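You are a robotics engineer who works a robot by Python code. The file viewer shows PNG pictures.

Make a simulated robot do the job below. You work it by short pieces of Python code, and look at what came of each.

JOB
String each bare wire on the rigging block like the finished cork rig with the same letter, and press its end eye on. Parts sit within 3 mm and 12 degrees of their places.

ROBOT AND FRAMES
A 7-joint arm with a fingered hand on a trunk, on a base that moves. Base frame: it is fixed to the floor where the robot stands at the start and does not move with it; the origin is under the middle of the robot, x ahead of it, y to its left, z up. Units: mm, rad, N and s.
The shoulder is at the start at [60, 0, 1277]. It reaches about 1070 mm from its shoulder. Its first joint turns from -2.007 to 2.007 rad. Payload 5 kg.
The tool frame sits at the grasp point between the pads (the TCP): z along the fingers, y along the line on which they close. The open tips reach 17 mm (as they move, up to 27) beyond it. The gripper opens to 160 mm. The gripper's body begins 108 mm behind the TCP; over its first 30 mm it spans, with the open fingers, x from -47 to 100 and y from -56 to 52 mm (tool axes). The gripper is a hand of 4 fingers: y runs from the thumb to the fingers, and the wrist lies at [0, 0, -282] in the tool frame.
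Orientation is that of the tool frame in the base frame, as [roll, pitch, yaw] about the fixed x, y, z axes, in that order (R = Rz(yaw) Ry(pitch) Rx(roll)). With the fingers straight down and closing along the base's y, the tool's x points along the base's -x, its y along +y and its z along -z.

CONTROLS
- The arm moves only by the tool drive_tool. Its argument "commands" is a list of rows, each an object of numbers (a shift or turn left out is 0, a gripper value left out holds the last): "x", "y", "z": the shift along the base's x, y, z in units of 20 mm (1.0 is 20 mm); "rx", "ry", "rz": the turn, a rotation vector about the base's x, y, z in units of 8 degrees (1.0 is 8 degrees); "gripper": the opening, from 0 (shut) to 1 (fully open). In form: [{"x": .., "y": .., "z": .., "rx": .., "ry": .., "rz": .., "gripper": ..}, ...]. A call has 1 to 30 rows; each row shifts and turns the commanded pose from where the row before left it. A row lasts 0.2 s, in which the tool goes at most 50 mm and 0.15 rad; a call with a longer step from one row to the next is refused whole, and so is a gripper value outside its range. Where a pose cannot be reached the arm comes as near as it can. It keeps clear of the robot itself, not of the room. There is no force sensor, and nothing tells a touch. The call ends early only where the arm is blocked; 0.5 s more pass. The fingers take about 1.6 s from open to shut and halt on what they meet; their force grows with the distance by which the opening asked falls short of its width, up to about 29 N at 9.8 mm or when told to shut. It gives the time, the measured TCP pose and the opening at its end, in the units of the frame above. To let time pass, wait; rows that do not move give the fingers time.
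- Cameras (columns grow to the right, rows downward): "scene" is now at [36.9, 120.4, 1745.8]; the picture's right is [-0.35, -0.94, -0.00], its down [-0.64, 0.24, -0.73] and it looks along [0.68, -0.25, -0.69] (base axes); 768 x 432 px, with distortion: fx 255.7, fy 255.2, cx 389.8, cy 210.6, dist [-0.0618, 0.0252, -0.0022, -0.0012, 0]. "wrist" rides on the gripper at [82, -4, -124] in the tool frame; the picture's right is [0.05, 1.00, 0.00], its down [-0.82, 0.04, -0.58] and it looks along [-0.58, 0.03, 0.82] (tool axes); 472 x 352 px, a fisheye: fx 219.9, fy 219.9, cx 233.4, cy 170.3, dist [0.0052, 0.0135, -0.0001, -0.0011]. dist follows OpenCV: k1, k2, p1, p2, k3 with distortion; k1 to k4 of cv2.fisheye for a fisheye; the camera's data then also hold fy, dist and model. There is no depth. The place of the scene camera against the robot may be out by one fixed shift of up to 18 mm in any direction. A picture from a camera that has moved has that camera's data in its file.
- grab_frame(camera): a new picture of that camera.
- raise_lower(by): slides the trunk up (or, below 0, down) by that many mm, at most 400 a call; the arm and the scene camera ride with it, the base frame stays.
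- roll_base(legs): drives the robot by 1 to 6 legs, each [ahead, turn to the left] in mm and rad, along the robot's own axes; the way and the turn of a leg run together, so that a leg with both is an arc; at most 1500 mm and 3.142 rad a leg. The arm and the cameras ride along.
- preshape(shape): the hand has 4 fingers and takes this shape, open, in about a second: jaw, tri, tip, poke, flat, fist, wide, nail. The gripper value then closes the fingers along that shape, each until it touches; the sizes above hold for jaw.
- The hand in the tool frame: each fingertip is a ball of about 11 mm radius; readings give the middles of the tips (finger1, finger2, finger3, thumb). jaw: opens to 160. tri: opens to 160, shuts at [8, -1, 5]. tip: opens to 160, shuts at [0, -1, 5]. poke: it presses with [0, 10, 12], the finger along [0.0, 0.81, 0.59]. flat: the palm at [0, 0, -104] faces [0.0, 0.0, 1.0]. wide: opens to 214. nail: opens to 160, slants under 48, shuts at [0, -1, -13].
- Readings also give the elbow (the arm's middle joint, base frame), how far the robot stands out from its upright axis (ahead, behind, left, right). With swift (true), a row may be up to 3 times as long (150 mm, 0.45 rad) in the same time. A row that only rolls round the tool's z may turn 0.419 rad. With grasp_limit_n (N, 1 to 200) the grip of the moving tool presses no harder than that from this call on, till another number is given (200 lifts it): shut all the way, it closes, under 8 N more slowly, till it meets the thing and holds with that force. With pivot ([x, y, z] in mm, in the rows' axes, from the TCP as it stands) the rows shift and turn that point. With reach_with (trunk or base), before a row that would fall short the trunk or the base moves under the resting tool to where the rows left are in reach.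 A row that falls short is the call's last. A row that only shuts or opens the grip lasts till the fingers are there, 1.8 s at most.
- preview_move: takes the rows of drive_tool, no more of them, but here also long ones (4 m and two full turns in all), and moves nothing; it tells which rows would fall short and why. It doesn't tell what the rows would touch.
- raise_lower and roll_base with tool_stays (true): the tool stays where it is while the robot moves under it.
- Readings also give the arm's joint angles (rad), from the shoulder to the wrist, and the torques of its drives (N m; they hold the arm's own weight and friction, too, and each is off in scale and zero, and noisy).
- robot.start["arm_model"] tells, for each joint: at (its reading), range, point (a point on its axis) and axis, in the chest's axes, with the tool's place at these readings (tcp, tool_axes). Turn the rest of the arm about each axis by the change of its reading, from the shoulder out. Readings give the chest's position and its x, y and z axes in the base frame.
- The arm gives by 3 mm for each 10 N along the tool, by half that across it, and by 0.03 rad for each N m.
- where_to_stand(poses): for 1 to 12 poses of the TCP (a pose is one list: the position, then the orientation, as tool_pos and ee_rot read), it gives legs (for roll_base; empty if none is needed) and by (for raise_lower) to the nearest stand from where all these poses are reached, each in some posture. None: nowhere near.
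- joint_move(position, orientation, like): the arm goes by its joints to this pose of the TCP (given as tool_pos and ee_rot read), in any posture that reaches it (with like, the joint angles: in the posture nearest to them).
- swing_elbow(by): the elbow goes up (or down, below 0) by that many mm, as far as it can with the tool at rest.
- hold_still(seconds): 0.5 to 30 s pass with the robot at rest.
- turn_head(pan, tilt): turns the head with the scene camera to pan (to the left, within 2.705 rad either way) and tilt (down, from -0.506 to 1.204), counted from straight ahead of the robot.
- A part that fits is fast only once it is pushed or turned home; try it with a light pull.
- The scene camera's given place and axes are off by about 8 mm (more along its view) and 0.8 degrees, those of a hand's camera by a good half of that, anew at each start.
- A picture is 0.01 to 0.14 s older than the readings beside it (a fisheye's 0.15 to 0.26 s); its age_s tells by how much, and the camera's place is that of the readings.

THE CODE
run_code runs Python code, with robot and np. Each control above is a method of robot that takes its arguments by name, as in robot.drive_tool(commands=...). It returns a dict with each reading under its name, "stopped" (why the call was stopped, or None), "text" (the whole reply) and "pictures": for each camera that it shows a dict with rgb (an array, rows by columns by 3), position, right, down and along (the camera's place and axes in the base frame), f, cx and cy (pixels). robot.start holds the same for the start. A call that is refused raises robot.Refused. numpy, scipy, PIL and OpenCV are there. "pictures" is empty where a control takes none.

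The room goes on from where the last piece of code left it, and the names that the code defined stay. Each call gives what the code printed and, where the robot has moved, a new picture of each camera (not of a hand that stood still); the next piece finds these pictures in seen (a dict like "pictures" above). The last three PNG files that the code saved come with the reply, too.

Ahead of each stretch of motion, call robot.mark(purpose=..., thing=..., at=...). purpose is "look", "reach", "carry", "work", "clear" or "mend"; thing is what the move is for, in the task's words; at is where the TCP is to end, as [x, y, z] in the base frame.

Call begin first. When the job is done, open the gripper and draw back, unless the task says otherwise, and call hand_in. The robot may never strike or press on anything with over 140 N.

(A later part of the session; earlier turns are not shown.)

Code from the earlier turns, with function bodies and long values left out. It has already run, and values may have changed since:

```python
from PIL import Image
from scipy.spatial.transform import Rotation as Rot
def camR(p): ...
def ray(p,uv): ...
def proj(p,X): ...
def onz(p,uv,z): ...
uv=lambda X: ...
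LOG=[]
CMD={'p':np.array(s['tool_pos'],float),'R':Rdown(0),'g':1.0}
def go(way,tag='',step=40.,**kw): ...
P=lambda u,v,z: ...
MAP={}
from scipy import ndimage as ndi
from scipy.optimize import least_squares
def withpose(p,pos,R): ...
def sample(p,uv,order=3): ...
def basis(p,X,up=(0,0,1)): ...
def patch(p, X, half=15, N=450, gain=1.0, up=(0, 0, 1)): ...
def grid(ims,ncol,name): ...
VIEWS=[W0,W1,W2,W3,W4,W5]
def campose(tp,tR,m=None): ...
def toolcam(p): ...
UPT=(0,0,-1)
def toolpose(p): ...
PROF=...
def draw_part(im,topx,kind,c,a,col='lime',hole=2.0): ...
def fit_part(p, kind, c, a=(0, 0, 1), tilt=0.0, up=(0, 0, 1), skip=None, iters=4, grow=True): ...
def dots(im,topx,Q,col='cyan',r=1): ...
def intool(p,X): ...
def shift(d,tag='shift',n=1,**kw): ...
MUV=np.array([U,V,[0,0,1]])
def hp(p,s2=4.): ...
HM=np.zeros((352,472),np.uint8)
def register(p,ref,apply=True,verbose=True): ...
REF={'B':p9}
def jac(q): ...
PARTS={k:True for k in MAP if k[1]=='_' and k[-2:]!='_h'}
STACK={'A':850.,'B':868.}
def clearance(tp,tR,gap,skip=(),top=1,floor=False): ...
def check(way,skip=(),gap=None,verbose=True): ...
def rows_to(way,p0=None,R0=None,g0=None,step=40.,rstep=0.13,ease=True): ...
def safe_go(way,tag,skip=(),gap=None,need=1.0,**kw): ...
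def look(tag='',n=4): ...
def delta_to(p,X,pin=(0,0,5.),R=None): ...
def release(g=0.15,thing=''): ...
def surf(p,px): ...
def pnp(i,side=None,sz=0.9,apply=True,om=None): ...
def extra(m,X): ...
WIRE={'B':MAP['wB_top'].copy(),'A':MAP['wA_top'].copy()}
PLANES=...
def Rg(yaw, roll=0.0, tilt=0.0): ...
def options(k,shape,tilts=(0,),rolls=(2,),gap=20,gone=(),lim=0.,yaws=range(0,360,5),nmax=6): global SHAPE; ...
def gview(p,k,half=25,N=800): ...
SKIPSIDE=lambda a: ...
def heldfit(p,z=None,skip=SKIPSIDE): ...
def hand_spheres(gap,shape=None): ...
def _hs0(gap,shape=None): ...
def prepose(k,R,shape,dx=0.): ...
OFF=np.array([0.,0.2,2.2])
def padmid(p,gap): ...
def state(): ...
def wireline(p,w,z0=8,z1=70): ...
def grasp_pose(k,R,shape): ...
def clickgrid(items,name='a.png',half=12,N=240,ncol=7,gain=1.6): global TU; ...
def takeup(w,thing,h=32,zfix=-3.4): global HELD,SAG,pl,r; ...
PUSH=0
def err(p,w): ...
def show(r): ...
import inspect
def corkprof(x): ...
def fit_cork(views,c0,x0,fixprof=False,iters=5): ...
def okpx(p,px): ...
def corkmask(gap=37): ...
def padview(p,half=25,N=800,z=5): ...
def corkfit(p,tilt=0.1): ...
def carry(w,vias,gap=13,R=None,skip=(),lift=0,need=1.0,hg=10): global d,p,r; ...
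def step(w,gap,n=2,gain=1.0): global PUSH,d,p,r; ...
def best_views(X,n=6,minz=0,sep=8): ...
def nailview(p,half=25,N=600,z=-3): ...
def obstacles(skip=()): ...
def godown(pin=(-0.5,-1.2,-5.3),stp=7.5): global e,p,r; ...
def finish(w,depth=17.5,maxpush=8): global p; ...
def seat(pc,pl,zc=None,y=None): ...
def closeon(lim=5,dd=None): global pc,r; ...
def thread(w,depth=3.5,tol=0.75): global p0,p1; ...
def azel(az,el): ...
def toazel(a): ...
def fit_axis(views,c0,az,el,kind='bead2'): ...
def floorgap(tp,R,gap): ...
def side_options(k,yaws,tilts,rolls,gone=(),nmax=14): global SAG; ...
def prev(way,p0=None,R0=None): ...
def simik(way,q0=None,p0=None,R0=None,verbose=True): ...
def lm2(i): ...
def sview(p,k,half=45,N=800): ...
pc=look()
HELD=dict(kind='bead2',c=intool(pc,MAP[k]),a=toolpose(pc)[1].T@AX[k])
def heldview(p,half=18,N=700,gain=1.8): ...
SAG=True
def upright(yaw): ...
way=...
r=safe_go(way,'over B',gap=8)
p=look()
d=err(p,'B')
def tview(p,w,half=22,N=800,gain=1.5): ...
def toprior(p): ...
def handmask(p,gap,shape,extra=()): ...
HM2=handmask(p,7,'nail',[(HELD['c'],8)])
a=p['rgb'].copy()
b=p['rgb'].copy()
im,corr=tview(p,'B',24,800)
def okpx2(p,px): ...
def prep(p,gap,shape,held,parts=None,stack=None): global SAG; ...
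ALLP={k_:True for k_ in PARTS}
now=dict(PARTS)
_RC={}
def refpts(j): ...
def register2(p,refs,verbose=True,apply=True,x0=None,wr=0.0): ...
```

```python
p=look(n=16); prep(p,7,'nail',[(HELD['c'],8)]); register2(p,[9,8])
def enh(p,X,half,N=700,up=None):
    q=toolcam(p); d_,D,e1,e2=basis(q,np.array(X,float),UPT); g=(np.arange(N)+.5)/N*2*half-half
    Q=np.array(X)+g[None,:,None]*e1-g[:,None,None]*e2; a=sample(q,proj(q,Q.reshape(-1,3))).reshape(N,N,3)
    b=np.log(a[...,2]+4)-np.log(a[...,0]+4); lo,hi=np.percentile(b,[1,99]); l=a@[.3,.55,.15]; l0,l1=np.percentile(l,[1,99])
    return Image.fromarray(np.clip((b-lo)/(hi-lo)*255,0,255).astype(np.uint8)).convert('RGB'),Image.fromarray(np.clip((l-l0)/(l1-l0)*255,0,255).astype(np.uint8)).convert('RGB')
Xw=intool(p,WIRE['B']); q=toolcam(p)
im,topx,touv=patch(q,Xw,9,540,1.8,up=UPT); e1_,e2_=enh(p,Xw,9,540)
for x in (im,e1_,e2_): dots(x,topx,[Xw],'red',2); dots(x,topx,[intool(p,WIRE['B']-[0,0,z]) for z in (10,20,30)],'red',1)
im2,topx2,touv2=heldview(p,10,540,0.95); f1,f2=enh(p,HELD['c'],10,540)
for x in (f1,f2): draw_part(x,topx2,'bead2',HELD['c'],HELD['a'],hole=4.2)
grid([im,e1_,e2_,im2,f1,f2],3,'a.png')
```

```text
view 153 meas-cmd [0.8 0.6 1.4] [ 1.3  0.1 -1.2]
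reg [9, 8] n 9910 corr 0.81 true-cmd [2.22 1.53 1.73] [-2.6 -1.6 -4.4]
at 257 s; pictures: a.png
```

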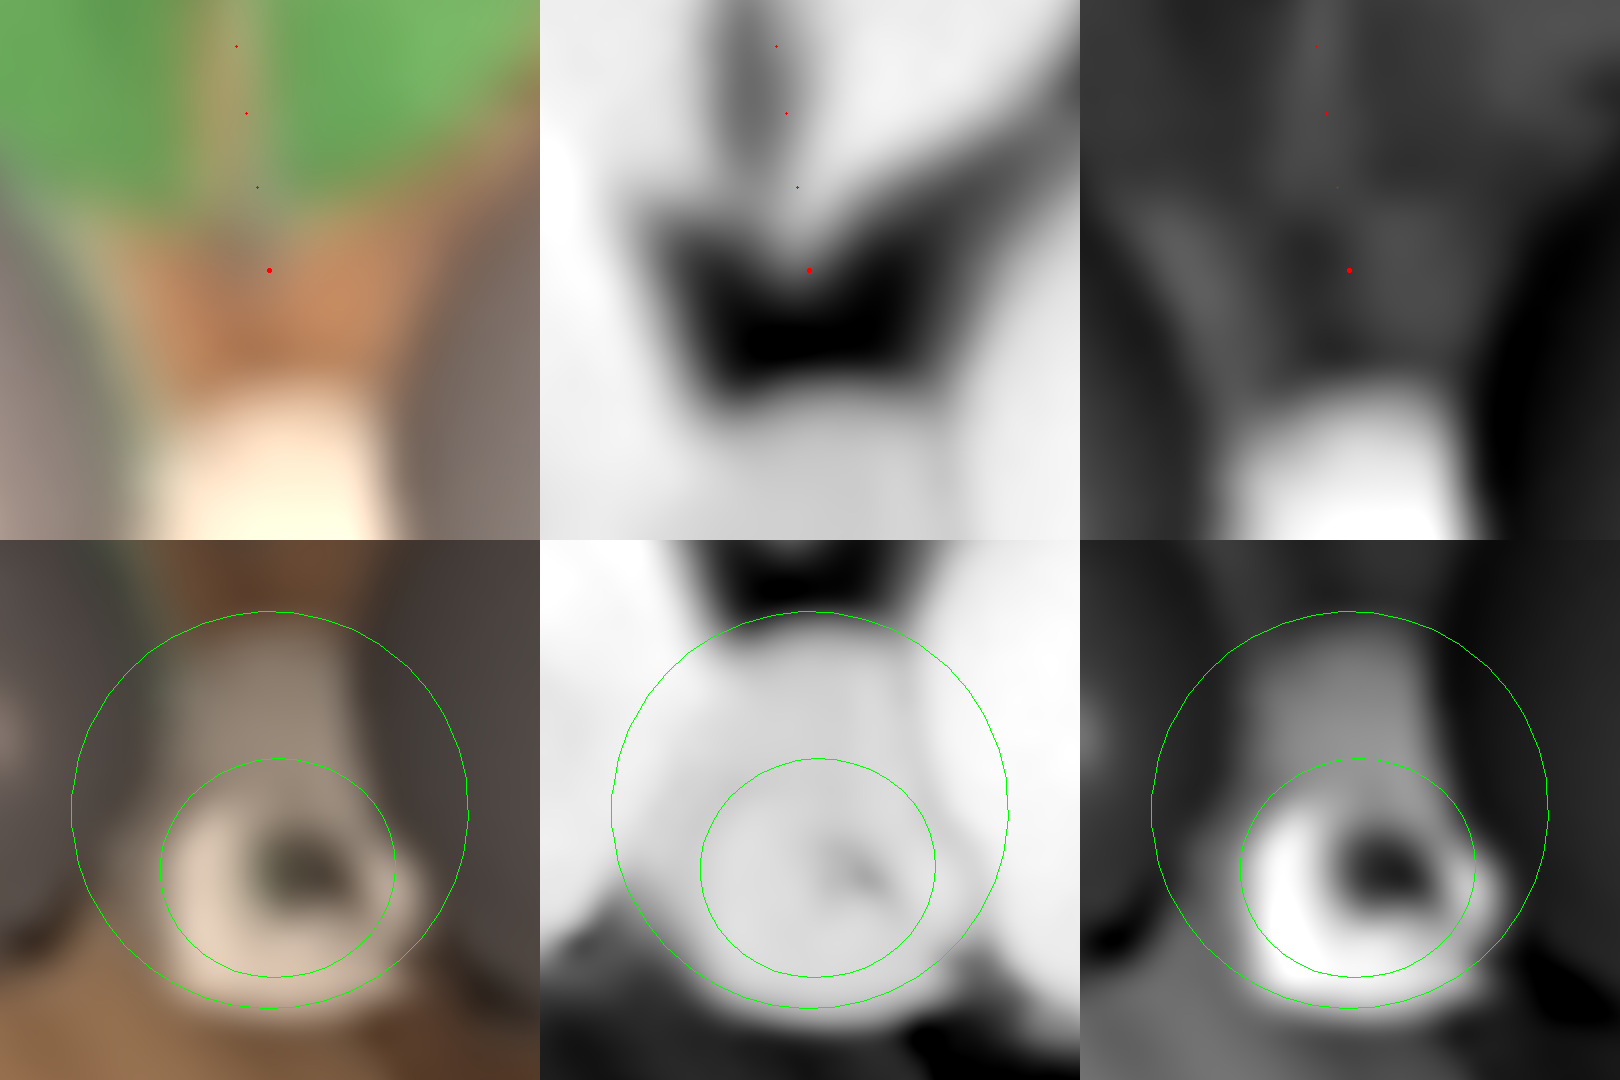

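```python
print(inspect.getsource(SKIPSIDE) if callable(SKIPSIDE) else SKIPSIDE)
q=toolcam(p); Xtip=onz(p,touv(250,248),WIRE['B'][2]); print('tip seen - model',(Xtip-WIRE['B']).round(2))
sk=lambda a:~(((a>72)&(a<115))|((a<-55)&(a>-140)))
ims=[]
for pp in (VIEWS[151],VIEWS[152],p):
    q=toolcam(pp); o=fit_part(q,'bead2',HELD['c']+[0.4,-0.3,0.3],HELD['a'],up=UPT,skip=sk); print(onz(q,o['uv'],-4.4).round(2),round(o['g'],2),round(o['q'],2),o['n'])
    im2,topx2,_=heldview(pp,10,540,1.2); dots(im2,topx2,o['pts'],'red',2); ims.append(im2)
grid(ims,3,'a.png')
```

```text
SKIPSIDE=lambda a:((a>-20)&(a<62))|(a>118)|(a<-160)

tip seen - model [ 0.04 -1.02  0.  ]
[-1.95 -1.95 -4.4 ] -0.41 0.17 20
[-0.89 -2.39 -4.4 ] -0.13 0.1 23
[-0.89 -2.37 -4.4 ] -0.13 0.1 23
at 257 s; pictures: a.png
```

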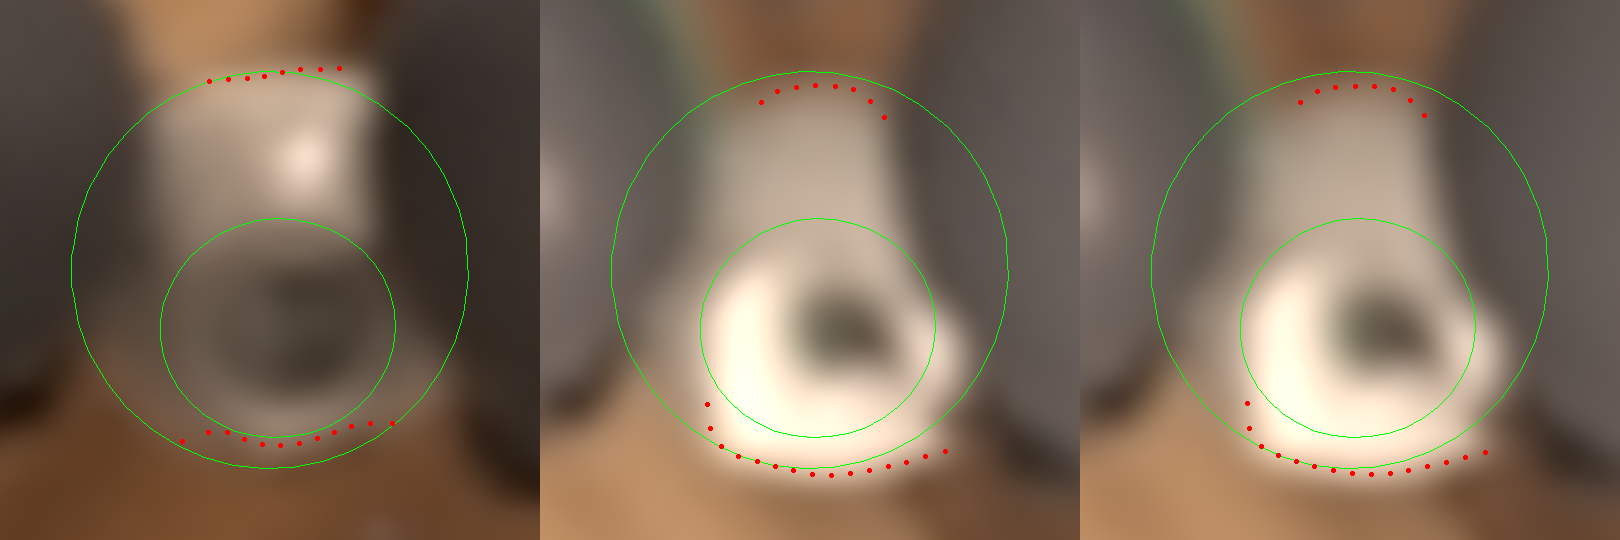

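```python
HELD['c']=np.array([-0.9,-1.95,-4.4]); a=np.array([0.82,-0.12,-0.56]); HELD['a']=a/np.linalg.norm(a)
WIRE['B2']=Xtip.copy(); REF2={'B2':len(VIEWS)-1}; HMT=p['hm']
def step(w,gap,n=2,gain=1.0):
    global p,d,r,PUSH
    q0=np.array(LOG[-1]['joint torques']); r=shift([d[0]*gain,d[1]*gain,d[2]+gap],n=n); p=look()
    if w in REF2:
        ref=VIEWS[REF2[w]]; p['hm']=ref['hm']; p['parts']=dict(PARTS); p['stack']=dict(STACK); register2(p,[REF2[w]])
    else:
        if HELD['kind']=='cork': p['mask']=corkmask()
        register(p,REF[w],verbose=False)
    d=err(p,w)
    J=jac(r['joint angles'])[:3,:4]/1e3; F=np.linalg.solve(J@J.T+0.02*np.diag([1,1,0]),J@(np.array(r['joint torques'])-q0)[:4]); PUSH=-F[2]; print('push change %.1f N'%PUSH); return p
d=err(p,'B2'); p0=step('B2',4.0,n=3,gain=0.9); tview(p0,'B2',20,700)[0].save('a.png')
```

```text
wire-bore [ -2.09  -2.74 -21.7 ] tool [-19.59   2.3    9.7 ]
t 258.3 gap 6.2 stopped None log 172
view 154 meas-cmd [0.7 0.5 0.8] [ 1.7  0.9 -1.2]
reg [153] n 7287 corr 0.93 true-cmd [1.25 1.3  3.4 ] [-2.6 -1.8 -4.8]
wire-bore [ 0.76 -0.05 -5.67] tool [-4.29  1.15  3.61]
push change -1.2 N
gap 5.67 goal px [343. 315.] wire px [333. 323.]
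at 258 s; pictures: scene, wrist, a.png
```

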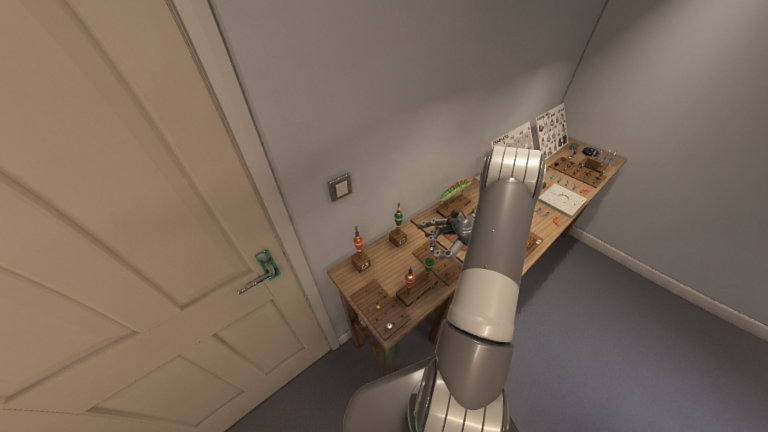

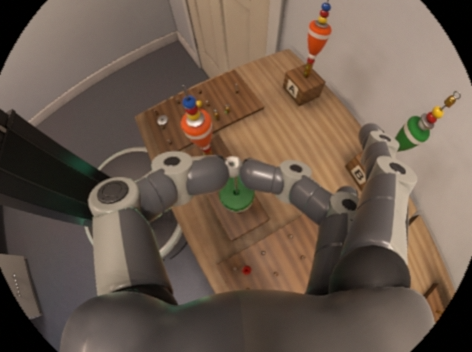

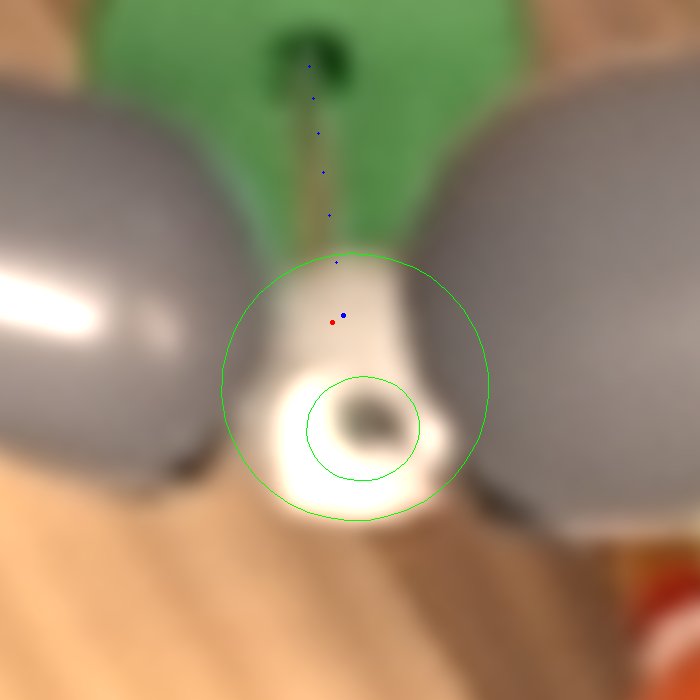

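```python
p0=step('B2',1.8,n=1,gain=0.7)
if np.hypot(d[0],d[1])<0.85:
    p1=step('B2',-4,n=3,gain=0.5)
grid([tview(pp,'B2',18,600,1.2)[0] for pp in (p0,p)],2,'a.png')
```

```text
t 258.9 gap 6.2 stopped None log 173
view 155 meas-cmd [1.9 0.6 1.2] [ 0.   1.1 -0.9]
reg [153] n 7264 corr 0.93 true-cmd [1.88 0.26 2.67] [-4.  -2.5 -5.3]
wire-bore [-0.41  1.03 -1.07] tool [-0.64 -0.88  1.09]
push change 0.8 N
gap 1.07 goal px [297. 292.] wire px [313. 301.]
gap 1.07 goal px [297. 292.] wire px [313. 301.]
at 259 s; pictures: scene, wrist, a.png
```

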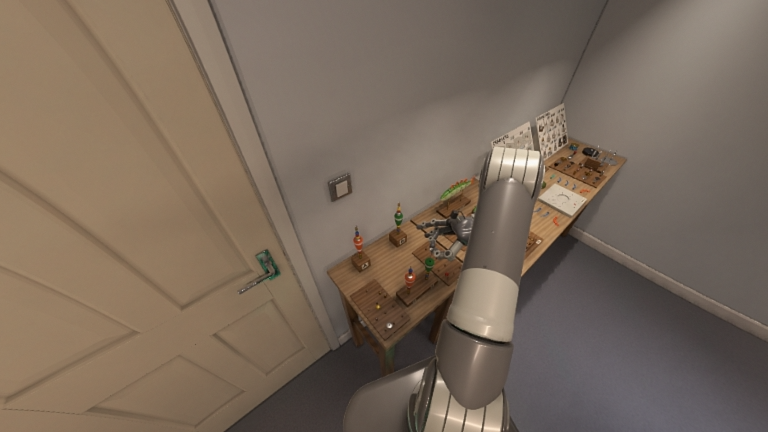

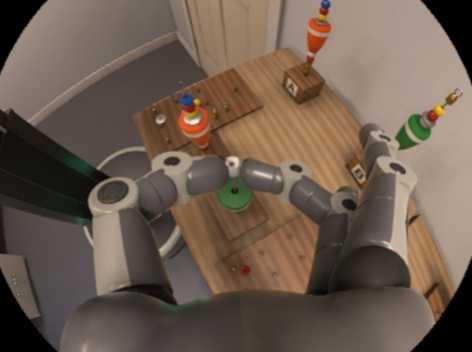

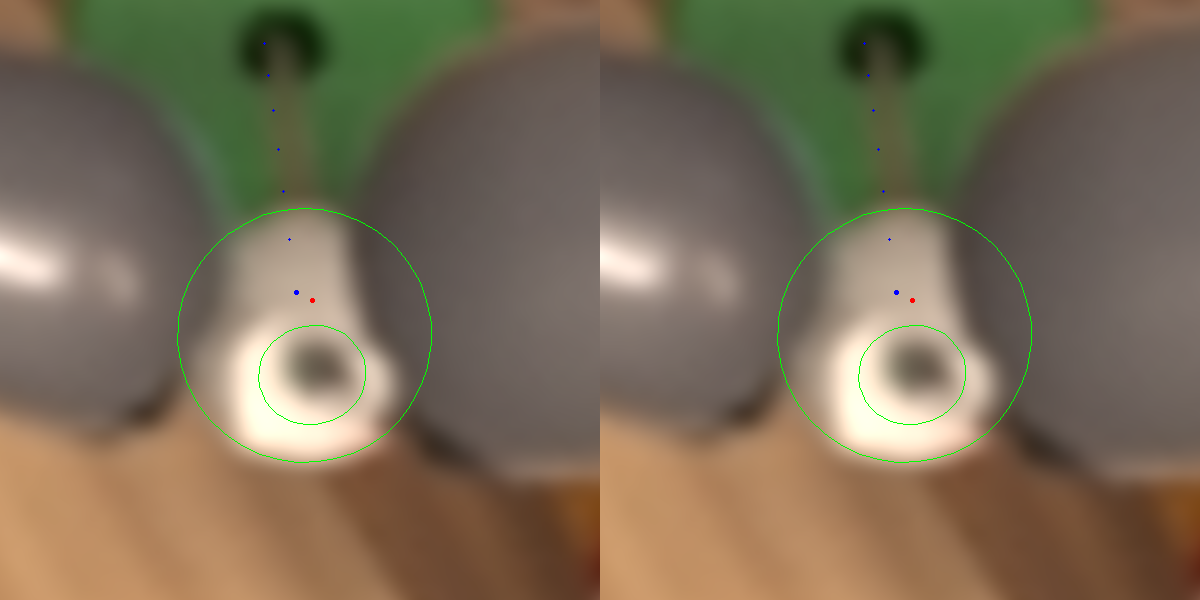

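```python
p0=step('B2',0.0,n=1,gain=0.5)
if np.hypot(d[0],d[1])<0.95:
    p1=step('B2',-4.5,n=3,gain=0.35)
grid([tview(pp,'B2',18,600,1.2)[0] for pp in (p0,p)],2,'a.png')
```

```text
t 259.3 gap 6.2 stopped None log 174
view 156 meas-cmd [1.2 0.9 1. ] [-0.6  0.9 -0.9]
reg [153] n 7243 corr 0.93 true-cmd [2.04 0.39 2.96] [-4.6 -2.3 -5.3]
wire-bore [-0.35  0.38 -0.29] tool [-0.24 -0.49  0.25]
push change 1.5 N
t 260.3 gap 6.2 stopped None log 175
view 157 meas-cmd [1.1 0.4 0.9] [ 0.3  1.5 -0.7]
reg [153] n 7170 corr 0.93 true-cmd [1.5  0.43 3.29] [-3.8 -2.4 -4.7]
wire-bore [0.3  0.22 4.18] tool [ 3.6  -0.31 -2.12]
push change 0.8 N
gap 0.29 goal px [297. 297.] wire px [306. 298.]
gap -4.18 goal px [301. 323.] wire px [299. 328.]
at 260 s; pictures: scene, wrist, a.png
```

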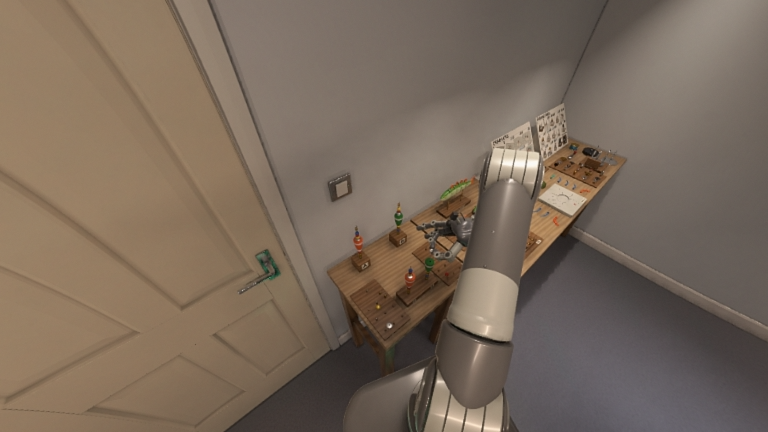

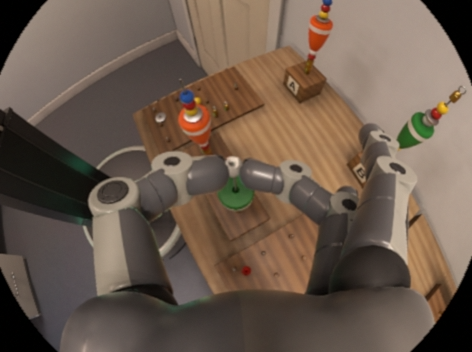

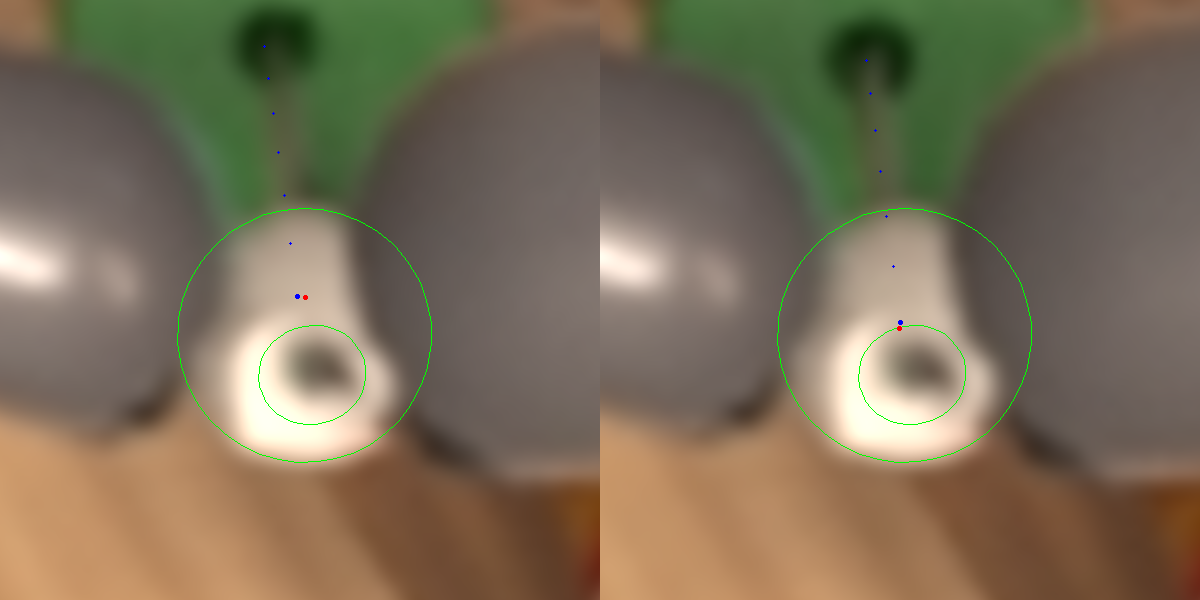

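```python
p0=step('B2',-10,n=2,gain=0.3)
if PUSH<5 and r['finger_gap']<7.3: p1=step('B2',-20,n=2,gain=0.3)
grid([tview(pp,'B2',18,600,1.2)[0] for pp in (p0,p)],2,'a.png')
```

```text
t 261.1 gap 6.1 stopped None log 176
view 158 meas-cmd [0.3 0.6 1.1] [ 1.4  1.5 -0.1]
reg [153] n 7030 corr 0.91 true-cmd [0.81 0.42 2.75] [-3.  -3.5 -4.6]
wire-bore [ 0.9   0.15 10.55] tool [ 9.02 -0.42 -5.53]
push change -0.1 N
t 261.7 gap 6.3 stopped None log 177
view 159 meas-cmd [ 0.4 -0.   2.1] [ 0.9 -0.1  0. ]
reg [153] n 6933 corr 0.92 true-cmd [0.4  0.19 5.07] [-2.4 -4.1 -4.3]
wire-bore [ 1.03  0.34 17.68] tool [14.95 -1.12 -9.44]
push change -1.4 N
gap -10.55 goal px [306. 362.] wire px [295. 374.]
gap -17.68 goal px [312. 411.] wire px [301. 427.]
at 262 s; pictures: scene, wrist, a.png
```

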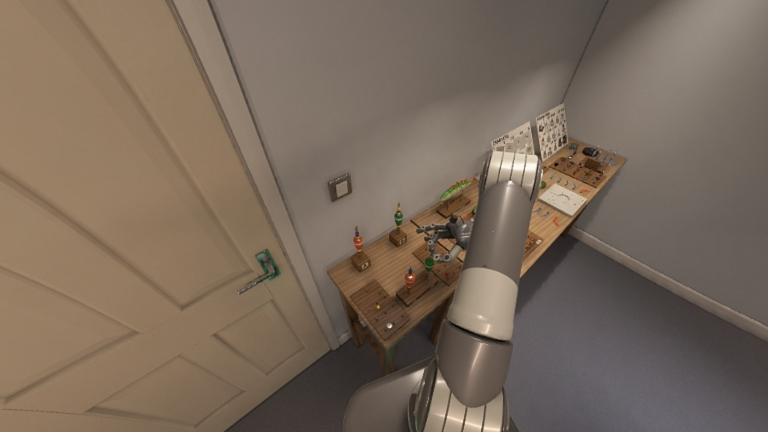

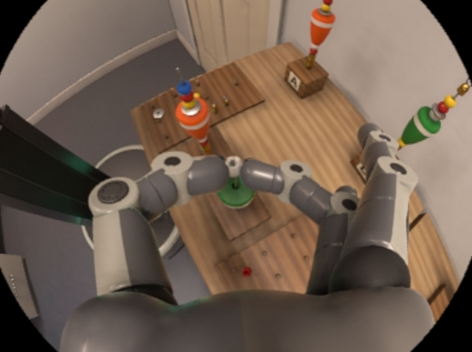

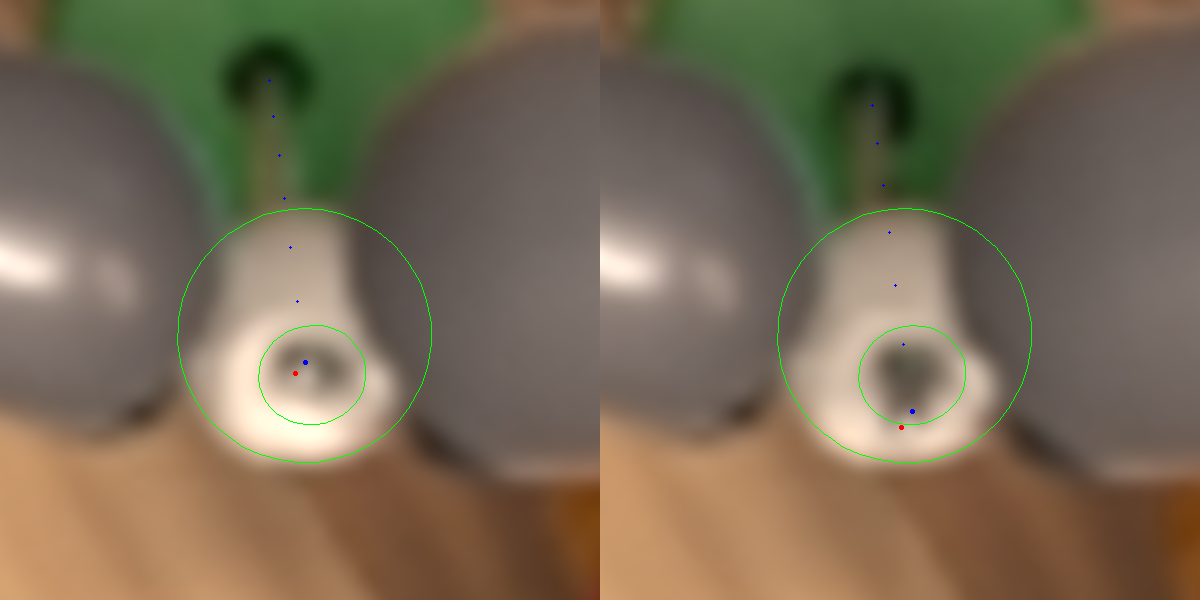

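```python
release(0.135,'white bead on wire B'); STACK['B']=979; SAG=False
k='L_disc'; MAP[k]=P(482.6,-129.4,832.5); out=[]
for y in range(20,345,4):
    for ro in (1,3):
        R=Rg(y,ro); tp,pin=prepose(k,R,'nail',dx=0)
        c=min(clearance(tp,R,g_,skip=[k]) for g_ in (29,20,13)); SAG=True; c2=clearance(tp,R,13,skip=[k]); SAG=False; out.append((c[0],y,ro,c[1]+'/'+c[2],c2[0]))
out.sort(reverse=True); print(out[:24])
k2='R_red_f'; out=[]
for y in range(-20,345,4):
    for ro in (1,3):
        R=Rg(y,ro); tp,pin=prepose(k2,R,'nail',dx=0)
        c=min(clearance(tp,R,g_,skip=[k2]) for g_ in (20,13,8)); SAG=True; c2=clearance(tp,R,8,skip=[k2]); SAG=False; out.append((c[0],y,ro,c[1]+'/'+c[2],c2[0]))
out.sort(reverse=True); print(out[:24])
```

```text
t 263.2 gap 20.9 stopped None [-0.5, 21.1, -11.7] [-0.2, -22.5, -13.6]
[(7.6, 272, 3, 'L11/finger', -6.3), (7.3, 276, 3, 'L01/thumb', -7.2), (5.2, 280, 3, 'L10/finger', -6.3), (5.0, 96, 1, 'L10/thumb', 6.2), (4.8, 92, 1, 'L11/thumb', 5.9), (4.3, 96, 3, 'L10/thumb', 5.5), (4.3, 92, 3, 'L11/thumb', 5.2), (3.2, 280, 1, 'Lboard/spare', -10.1), (3.2, 276, 1, 'Lboard/spare', -10.1), (3.2, 272, 1, 'Lboard/spare', -10.1), (2.9, 284, 3, 'L10/finger', -6.3), (2.2, 100, 1, 'L10/thumb', 3.9), (2.2, 88, 1, 'L11/thumb', 3.5), (2.1, 52, 1, 'L00/finger', 2.1), (1.8, 284, 1, 'L10/finger', -10.1), (1.5, 88, 3, 'L11/thumb', 2.7), (1.5, 52, 3, 'L11/thumb', 2.1), (1.4, 100, 3, 'L10/thumb', 3.0), (1.0, 288, 3, 'L10/finger', -6.3), (0.8, 48, 3, 'L00/finger', 0.8), (0.8, 48, 1, 'L00/finger', 0.8), (-0.3, 288, 1, 'L10/finger', -10.1), (-0.3, 268, 3, 'L_eye2/spare', -7.7), (-0.4, 304, 3, 'L01/thumb', -6.3)]
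[(0.1, 132, 1, 'R10/thumb', -4.1), (-0.2, 132, 3, 'R10/thumb', -0.3), (-1.3, 136, 3, 'R01/finger', -0.5), (-1.5, 88, 3, 'R00/finger', -1.5), (-1.5, 88, 1, 'R00/finger', -1.5), (-1.8, 276, 3, 'R10/finger', -6.3), (-1.8, 136, 1, 'R01/finger', -4.1), (-2.0, 128, 1, 'R10/thumb', -3.9), (-2.0, 20, 3, 'R00/finger', -9.5), (-2.0, 20, 1, 'R00/finger', -9.6), (-2.3, 272, 3, 'R00/thumb', -6.3), (-2.3, 272, 1, 'R00/thumb', -10.1), (-2.5, 128, 3, 'R10/thumb', -1.7), (-2.6, 276, 1, 'R10/finger', -10.1), (-2.6, 84, 3, 'R00/finger', -2.6), (-2.6, 84, 1, 'R00/finger', -2.6), (-2.7, 92, 1, 'R10/thumb', -1.7), (-2.8, 196, 3, 'R00/thumb', -6.3), (-2.8, 196, 1, 'R00/thumb', -10.1), (-3.0, 300, 3, 'R10/finger', -11.4), (-3.1, 140, 3, 'R01/finger', -2.0), (-3.1, 24, 3, 'R00/finger', -3.1), (-3.1, 24, 1, 'R00/finger', -4.1), (-3.2, 92, 3, 'R10/thumb', -2.3)]
at 263 s; pictures: scene, wrist
```

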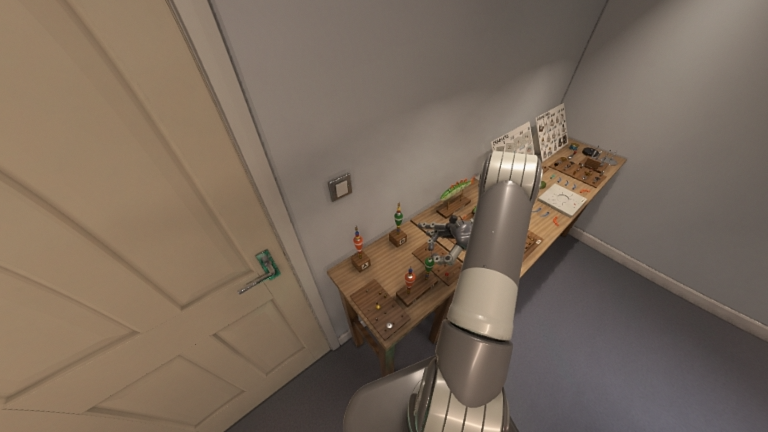

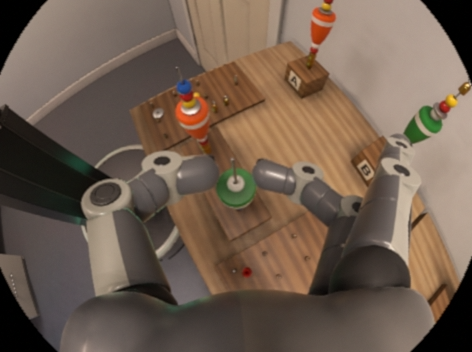

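```python
Rk=Rg(94,1.5); tp,pin=prepose(k,Rk,'nail',dx=0); print(uv(tp),pin); t=tp-OFF
robot.mark(purpose='reach',thing='disc for wire B',at=list(t))
c0=CMD['p'].copy()
way=[(c0+[0,0,34],None,None,17),(P(522,-345,1085),Rg(222,0,-42),None,30),(P(505,-270,1095),Rg(175,0,-15),None,30),(P(488,-180,1070),Rg(118,1,0),0.17,30),(P(483,-135,985),Rk,0.19,30),(t+[0,0,55],Rk,0.19,34),(t+[0,0,20],Rk,0.19,18)]
print(len(rows_to(way)[0])); simik(way); print(check(way)); print(prev(way+[(t,Rk)])['text'][:200])
```

```text
[ 481.542 -129.485  830.486] [-0.    -1.008 -2.041]
29
[ 0.7   0.9  -0.15  1.58  0.22  1.8  -1.56] elbow [ 343. -307. 1488.] wrist [ 436. -568. 1206.]
[ 0.56  0.56 -0.31  1.98  0.56  1.38 -1.37] elbow [ 317. -215. 1587.] wrist [ 383. -473. 1294.]
[-0.15  0.14 -0.61  2.38  0.39  0.57  0.29] elbow [ 256.  -62. 1657.] wrist [ 432. -264. 1367.]
[-0.62  0.22 -0.8   2.39  0.06  0.72  1.78] elbow [ 288.  -19. 1650.] wrist [ 492. -178. 1352.]
[-0.59  0.44 -0.65  2.46  0.52  0.49  2.01] elbow [ 366.    4. 1615.] wrist [ 490. -134. 1267.]
[-0.18  0.69 -0.19  2.42  0.97  0.15  1.74] elbow [ 446.  -68. 1553.] wrist [ 489. -129. 1165.]
[-0.01  0.79 -0.01  2.38  1.05 -0.    1.7 ] elbow [ 462. -116. 1524.] wrist [ 489. -129. 1130.]
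clear [(9.2, 'wireB', 'thumb'), (21.7, 'wireB', 'finger'), (56.1, 'wireB', 'finger'), (71.3, 'wireA', 'finger'), (81.4, 'wireA', 'cam'), (31.5, 'stackA', 'cam'), (17.5, 'L11', 'thumb')]
9.2
every row is in reach
fingertips at the last pose, as now bent (base frame): [[325.0, -234.0, 845.0], [428.0, -215.0, 841.0], [330.0, -174.0, 846.0], [472.0, -220.0, 843.0]]
at 263 s; pictures: scene, wrist
```

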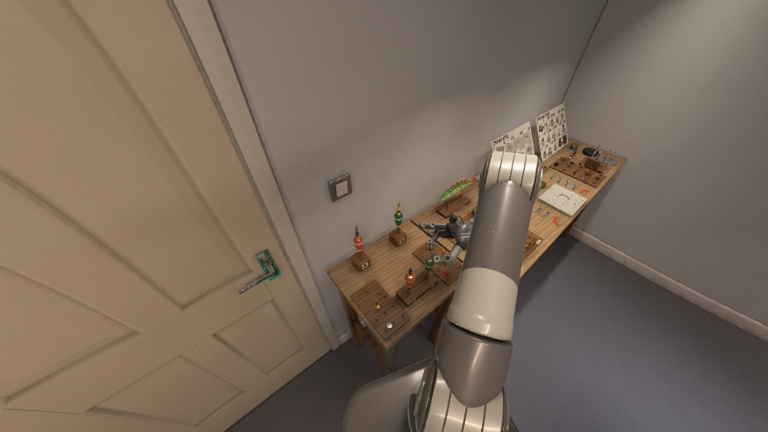

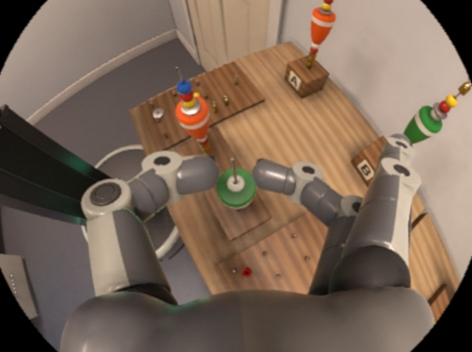

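```python
r=safe_go(way,'pre L_disc'); print(r['joint angles']); p=look(); i=len(VIEWS)-1
MAP['L_disc']=P(482.6,-129.5,833.2); lm2(i); pnp(i,'L'); state()
o=fit_part(p,'disc',MAP[k]); X=onz(p,o['uv'],833.2); print(uv(X),o['g'],o['q'],o['n'],intool(p,X))
grid([sview(p,k,55,700),nailview(p,30,700,-12)],2,'a.png')
```

```text
clear [(9.2, 'wireB', 'thumb'), (21.7, 'wireB', 'finger'), (56.1, 'wireB', 'finger'), (71.3, 'wireA', 'finger'), (81.4, 'wireA', 'cam'), (31.5, 'stackA', 'cam'), (17.5, 'L11', 'thumb')]
t 269.5 gap 29.3 stopped None log 179
[-0.03, 0.771, -0.037, 2.382, 0.991, 0.023, 1.758]
view 160 meas-cmd [0.5 0.9 2.4] [-0.3 -1.3 -2.6]
L_yel_side [0.61 2.09] g -0.17 q 0.08 n 57
L_disc [0.38 1.65] g -0.28 q 0.17 n 64
Traceback (most recent call last):
  File "code54", line 23, in pnp
    g=grain_obs(p,side,om) if side else []
      ~~~~~~~~~^^^^^^^^^^^
  File "code54", line 9, in grain_obs
    a,m=om or omap(p,side); ra,rm=GR[side]; G,_=ogrid(side); out=[]
              ~~~~^^^^^^^^
  File "code53", line 27, in omap
    G,m=ogrid(side); u,ok=visible(p,G.reshape(-1,3),parts)
                          ~~~~~~~^^^^^^^^^^^^^^^^^^^^^^^^^
  File "code53", line 16, in visible
    ok=(u[:,0]>4)&(u[:,0]<467)&(u[:,1]>4)&~handmask(p)[ix[:,1],ix[:,0]]
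                                           ~~~~~~~~^^^
TypeError: handmask() missing 2 required positional arguments: 'gap' and 'shape'
at 270 s; pictures: scene, wrist
```

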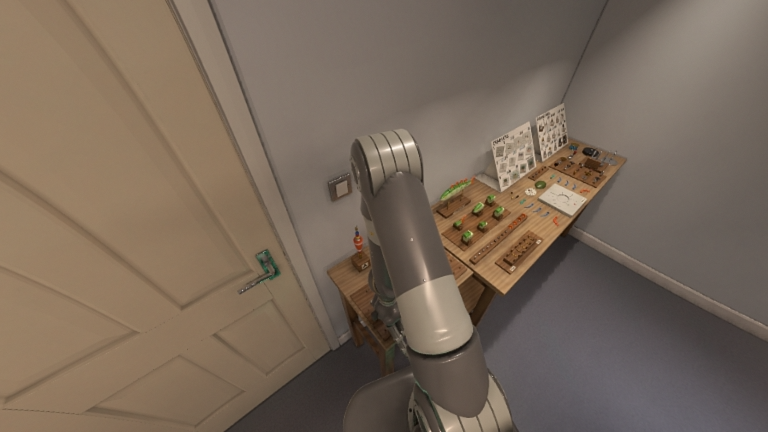

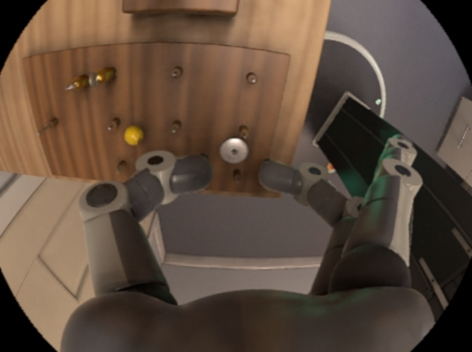

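```python
import linecache
handmask2=handmask
src=''.join(linecache.getlines('code53')); j=src.find('def handmask'); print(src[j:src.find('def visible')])
exec(src[j:src.find('def visible')])
def prep(p,gap,shape,held,parts=None,stack=None):
    global SAG
    s=SAG; SAG=True; p['hm']=handmask2(p,gap,shape,held); SAG=s; p['parts']=dict(PARTS if parts is None else parts); p['stack']=dict(STACK if stack is None else stack)
pnp(i,'L'); state()
o=fit_part(p,'disc',MAP[k]); X=onz(p,o['uv'],833.2); print(uv(X),o['g'],o['q'],o['n'],intool(p,X))
grid([sview(p,k,55,700),nailview(p,30,700,-12)],2,'a.png')
```

```text
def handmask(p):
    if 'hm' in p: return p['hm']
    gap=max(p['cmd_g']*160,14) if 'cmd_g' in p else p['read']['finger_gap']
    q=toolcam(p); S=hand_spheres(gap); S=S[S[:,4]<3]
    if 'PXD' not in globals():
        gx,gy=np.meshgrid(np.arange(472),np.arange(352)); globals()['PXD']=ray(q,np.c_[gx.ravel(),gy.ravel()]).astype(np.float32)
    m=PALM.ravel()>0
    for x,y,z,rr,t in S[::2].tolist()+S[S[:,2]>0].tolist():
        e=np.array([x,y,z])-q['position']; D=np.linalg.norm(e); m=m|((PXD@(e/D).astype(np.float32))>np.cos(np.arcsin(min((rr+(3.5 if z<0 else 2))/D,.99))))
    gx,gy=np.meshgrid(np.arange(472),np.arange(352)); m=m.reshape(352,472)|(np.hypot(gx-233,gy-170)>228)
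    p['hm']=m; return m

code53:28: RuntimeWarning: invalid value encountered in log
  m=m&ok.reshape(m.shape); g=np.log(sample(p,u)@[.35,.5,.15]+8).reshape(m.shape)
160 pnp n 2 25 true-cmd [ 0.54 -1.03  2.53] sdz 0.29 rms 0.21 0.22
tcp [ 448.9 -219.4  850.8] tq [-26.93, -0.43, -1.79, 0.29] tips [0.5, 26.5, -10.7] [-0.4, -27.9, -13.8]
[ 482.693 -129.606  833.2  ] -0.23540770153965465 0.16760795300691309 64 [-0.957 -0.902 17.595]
at 270 s; pictures: a.png
```

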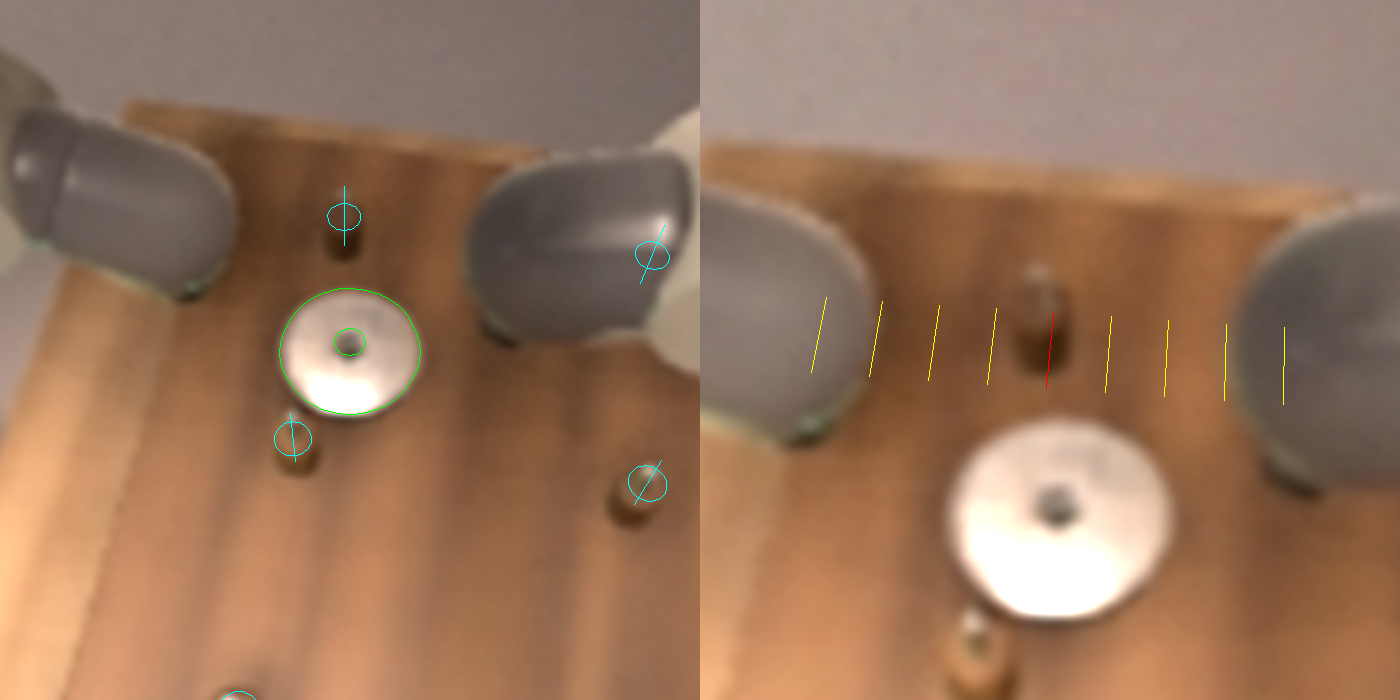

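```python
MAP[k]=X; d=delta_to(p,MAP[k],[0,-1.0,-2.8])
r=go([(CMD['p']+d,None,None,7.5)],'down'); p=look(); i=len(VIEWS)-1; lm2(i); pnp(i,'L'); state()
o=fit_part(p,'disc',MAP[k]); X=onz(p,o['uv'],833.2); print(uv(X),o['g'],o['q'],o['n'],intool(p,X))
grid([sview(p,k,55,700),nailview(p,30,700,-3)],2,'a.png')
```

```text
part in tool [-0.96 -0.9  17.6 ] move [ -0.49   1.01 -20.39]
t 270.5 gap 29.3 stopped None log 180
view 161 meas-cmd [0.7 1.1 1.2] [-0.2 -2.2 -2.8]
L_yel_side [ 1.74 -0.3 ] g -0.22 q 0.11 n 58
L_disc [ 0.72 -0.47] g -0.37 q 0.23 n 64
161 pnp n 2 25 true-cmd [ 0.83 -0.23  4.05] sdz 0.27 rms 0.17 0.28
tcp [ 448.7 -217.6  831.9] tq [-27.32, 0.37, -1.58, 0.25] tips [0.5, 26.5, -10.7] [-0.4, -27.9, -13.8]
[ 482.654 -129.619  833.2  ] -0.24181232897602323 0.22838013421923103 64 [ 0.837 -0.793 -1.269]
at 270 s; pictures: scene, wrist, a.png
```

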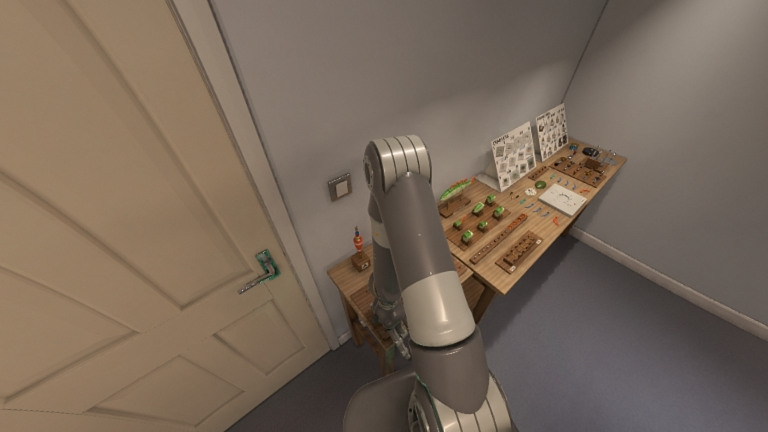

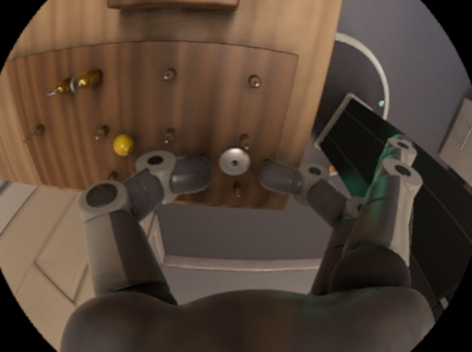

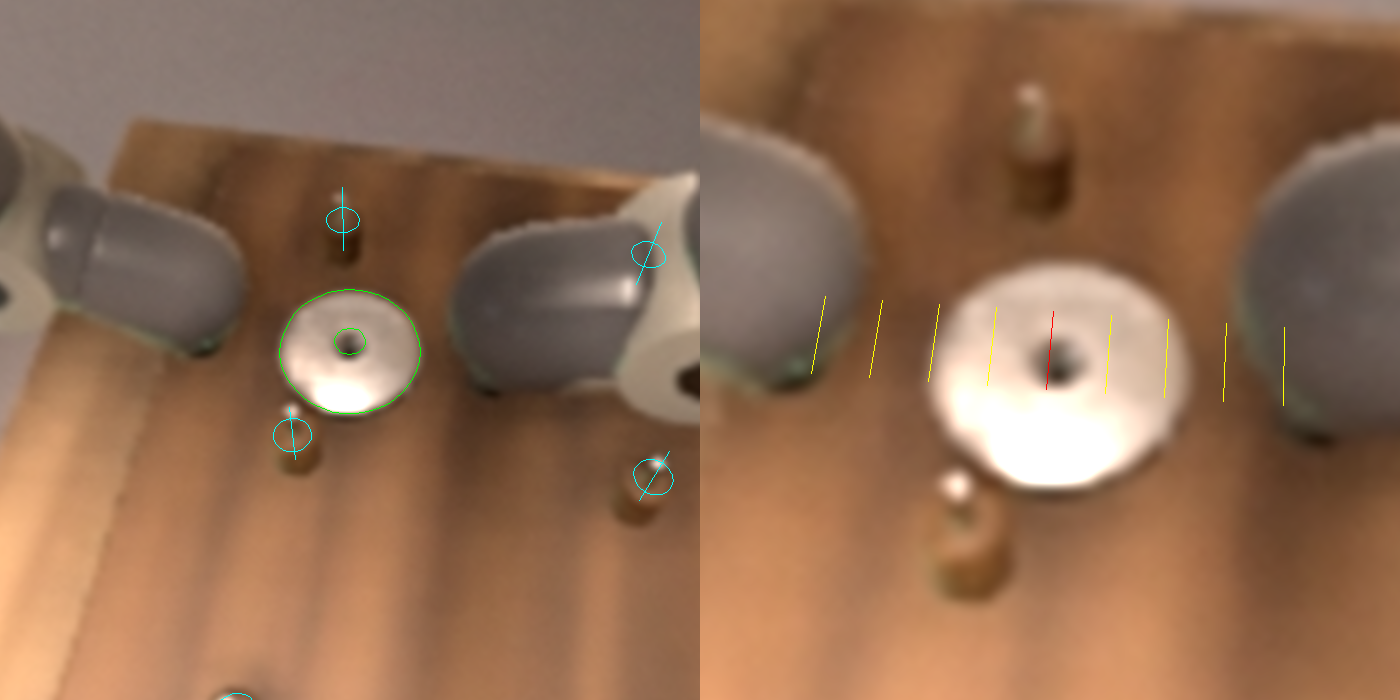

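```python
MAP[k]=X; closeon(dd=CMD['R']@[0.45,0,0]+[0,0,-2.3]); p=pc; print(intool(p,MAP[k]),r['fingertips'])
HELD=dict(kind='disc',c=intool(pc,MAP[k]),a=np.array([0,0.02,-1.]))
grid([heldview(pc,18,700,1.5)[0],nailview(p,25,700,-3)],2,'a.png')
```

```text
t 272.1 gap 12.8 stopped None log 181
view 162 meas-cmd [-0.7  1.5  1.7] [-0.3 -2.7 -2.2]
162 pnp n 0 25 true-cmd [0.25 0.75 3.49] sdz 0.31 rms None 0.23
tcp [ 448.1 -217.   829.1] [-26.56, 0.17, -1.29, 0.42]
[ 1.299 -1.42  -4.144] [[30.8, 110.2, -3.4], [0.6, 16.3, -11.9], [-29.9, 111.7, -3.3], [-0.1, -20.8, -14.5]]
at 272 s; pictures: scene, wrist, a.png
```

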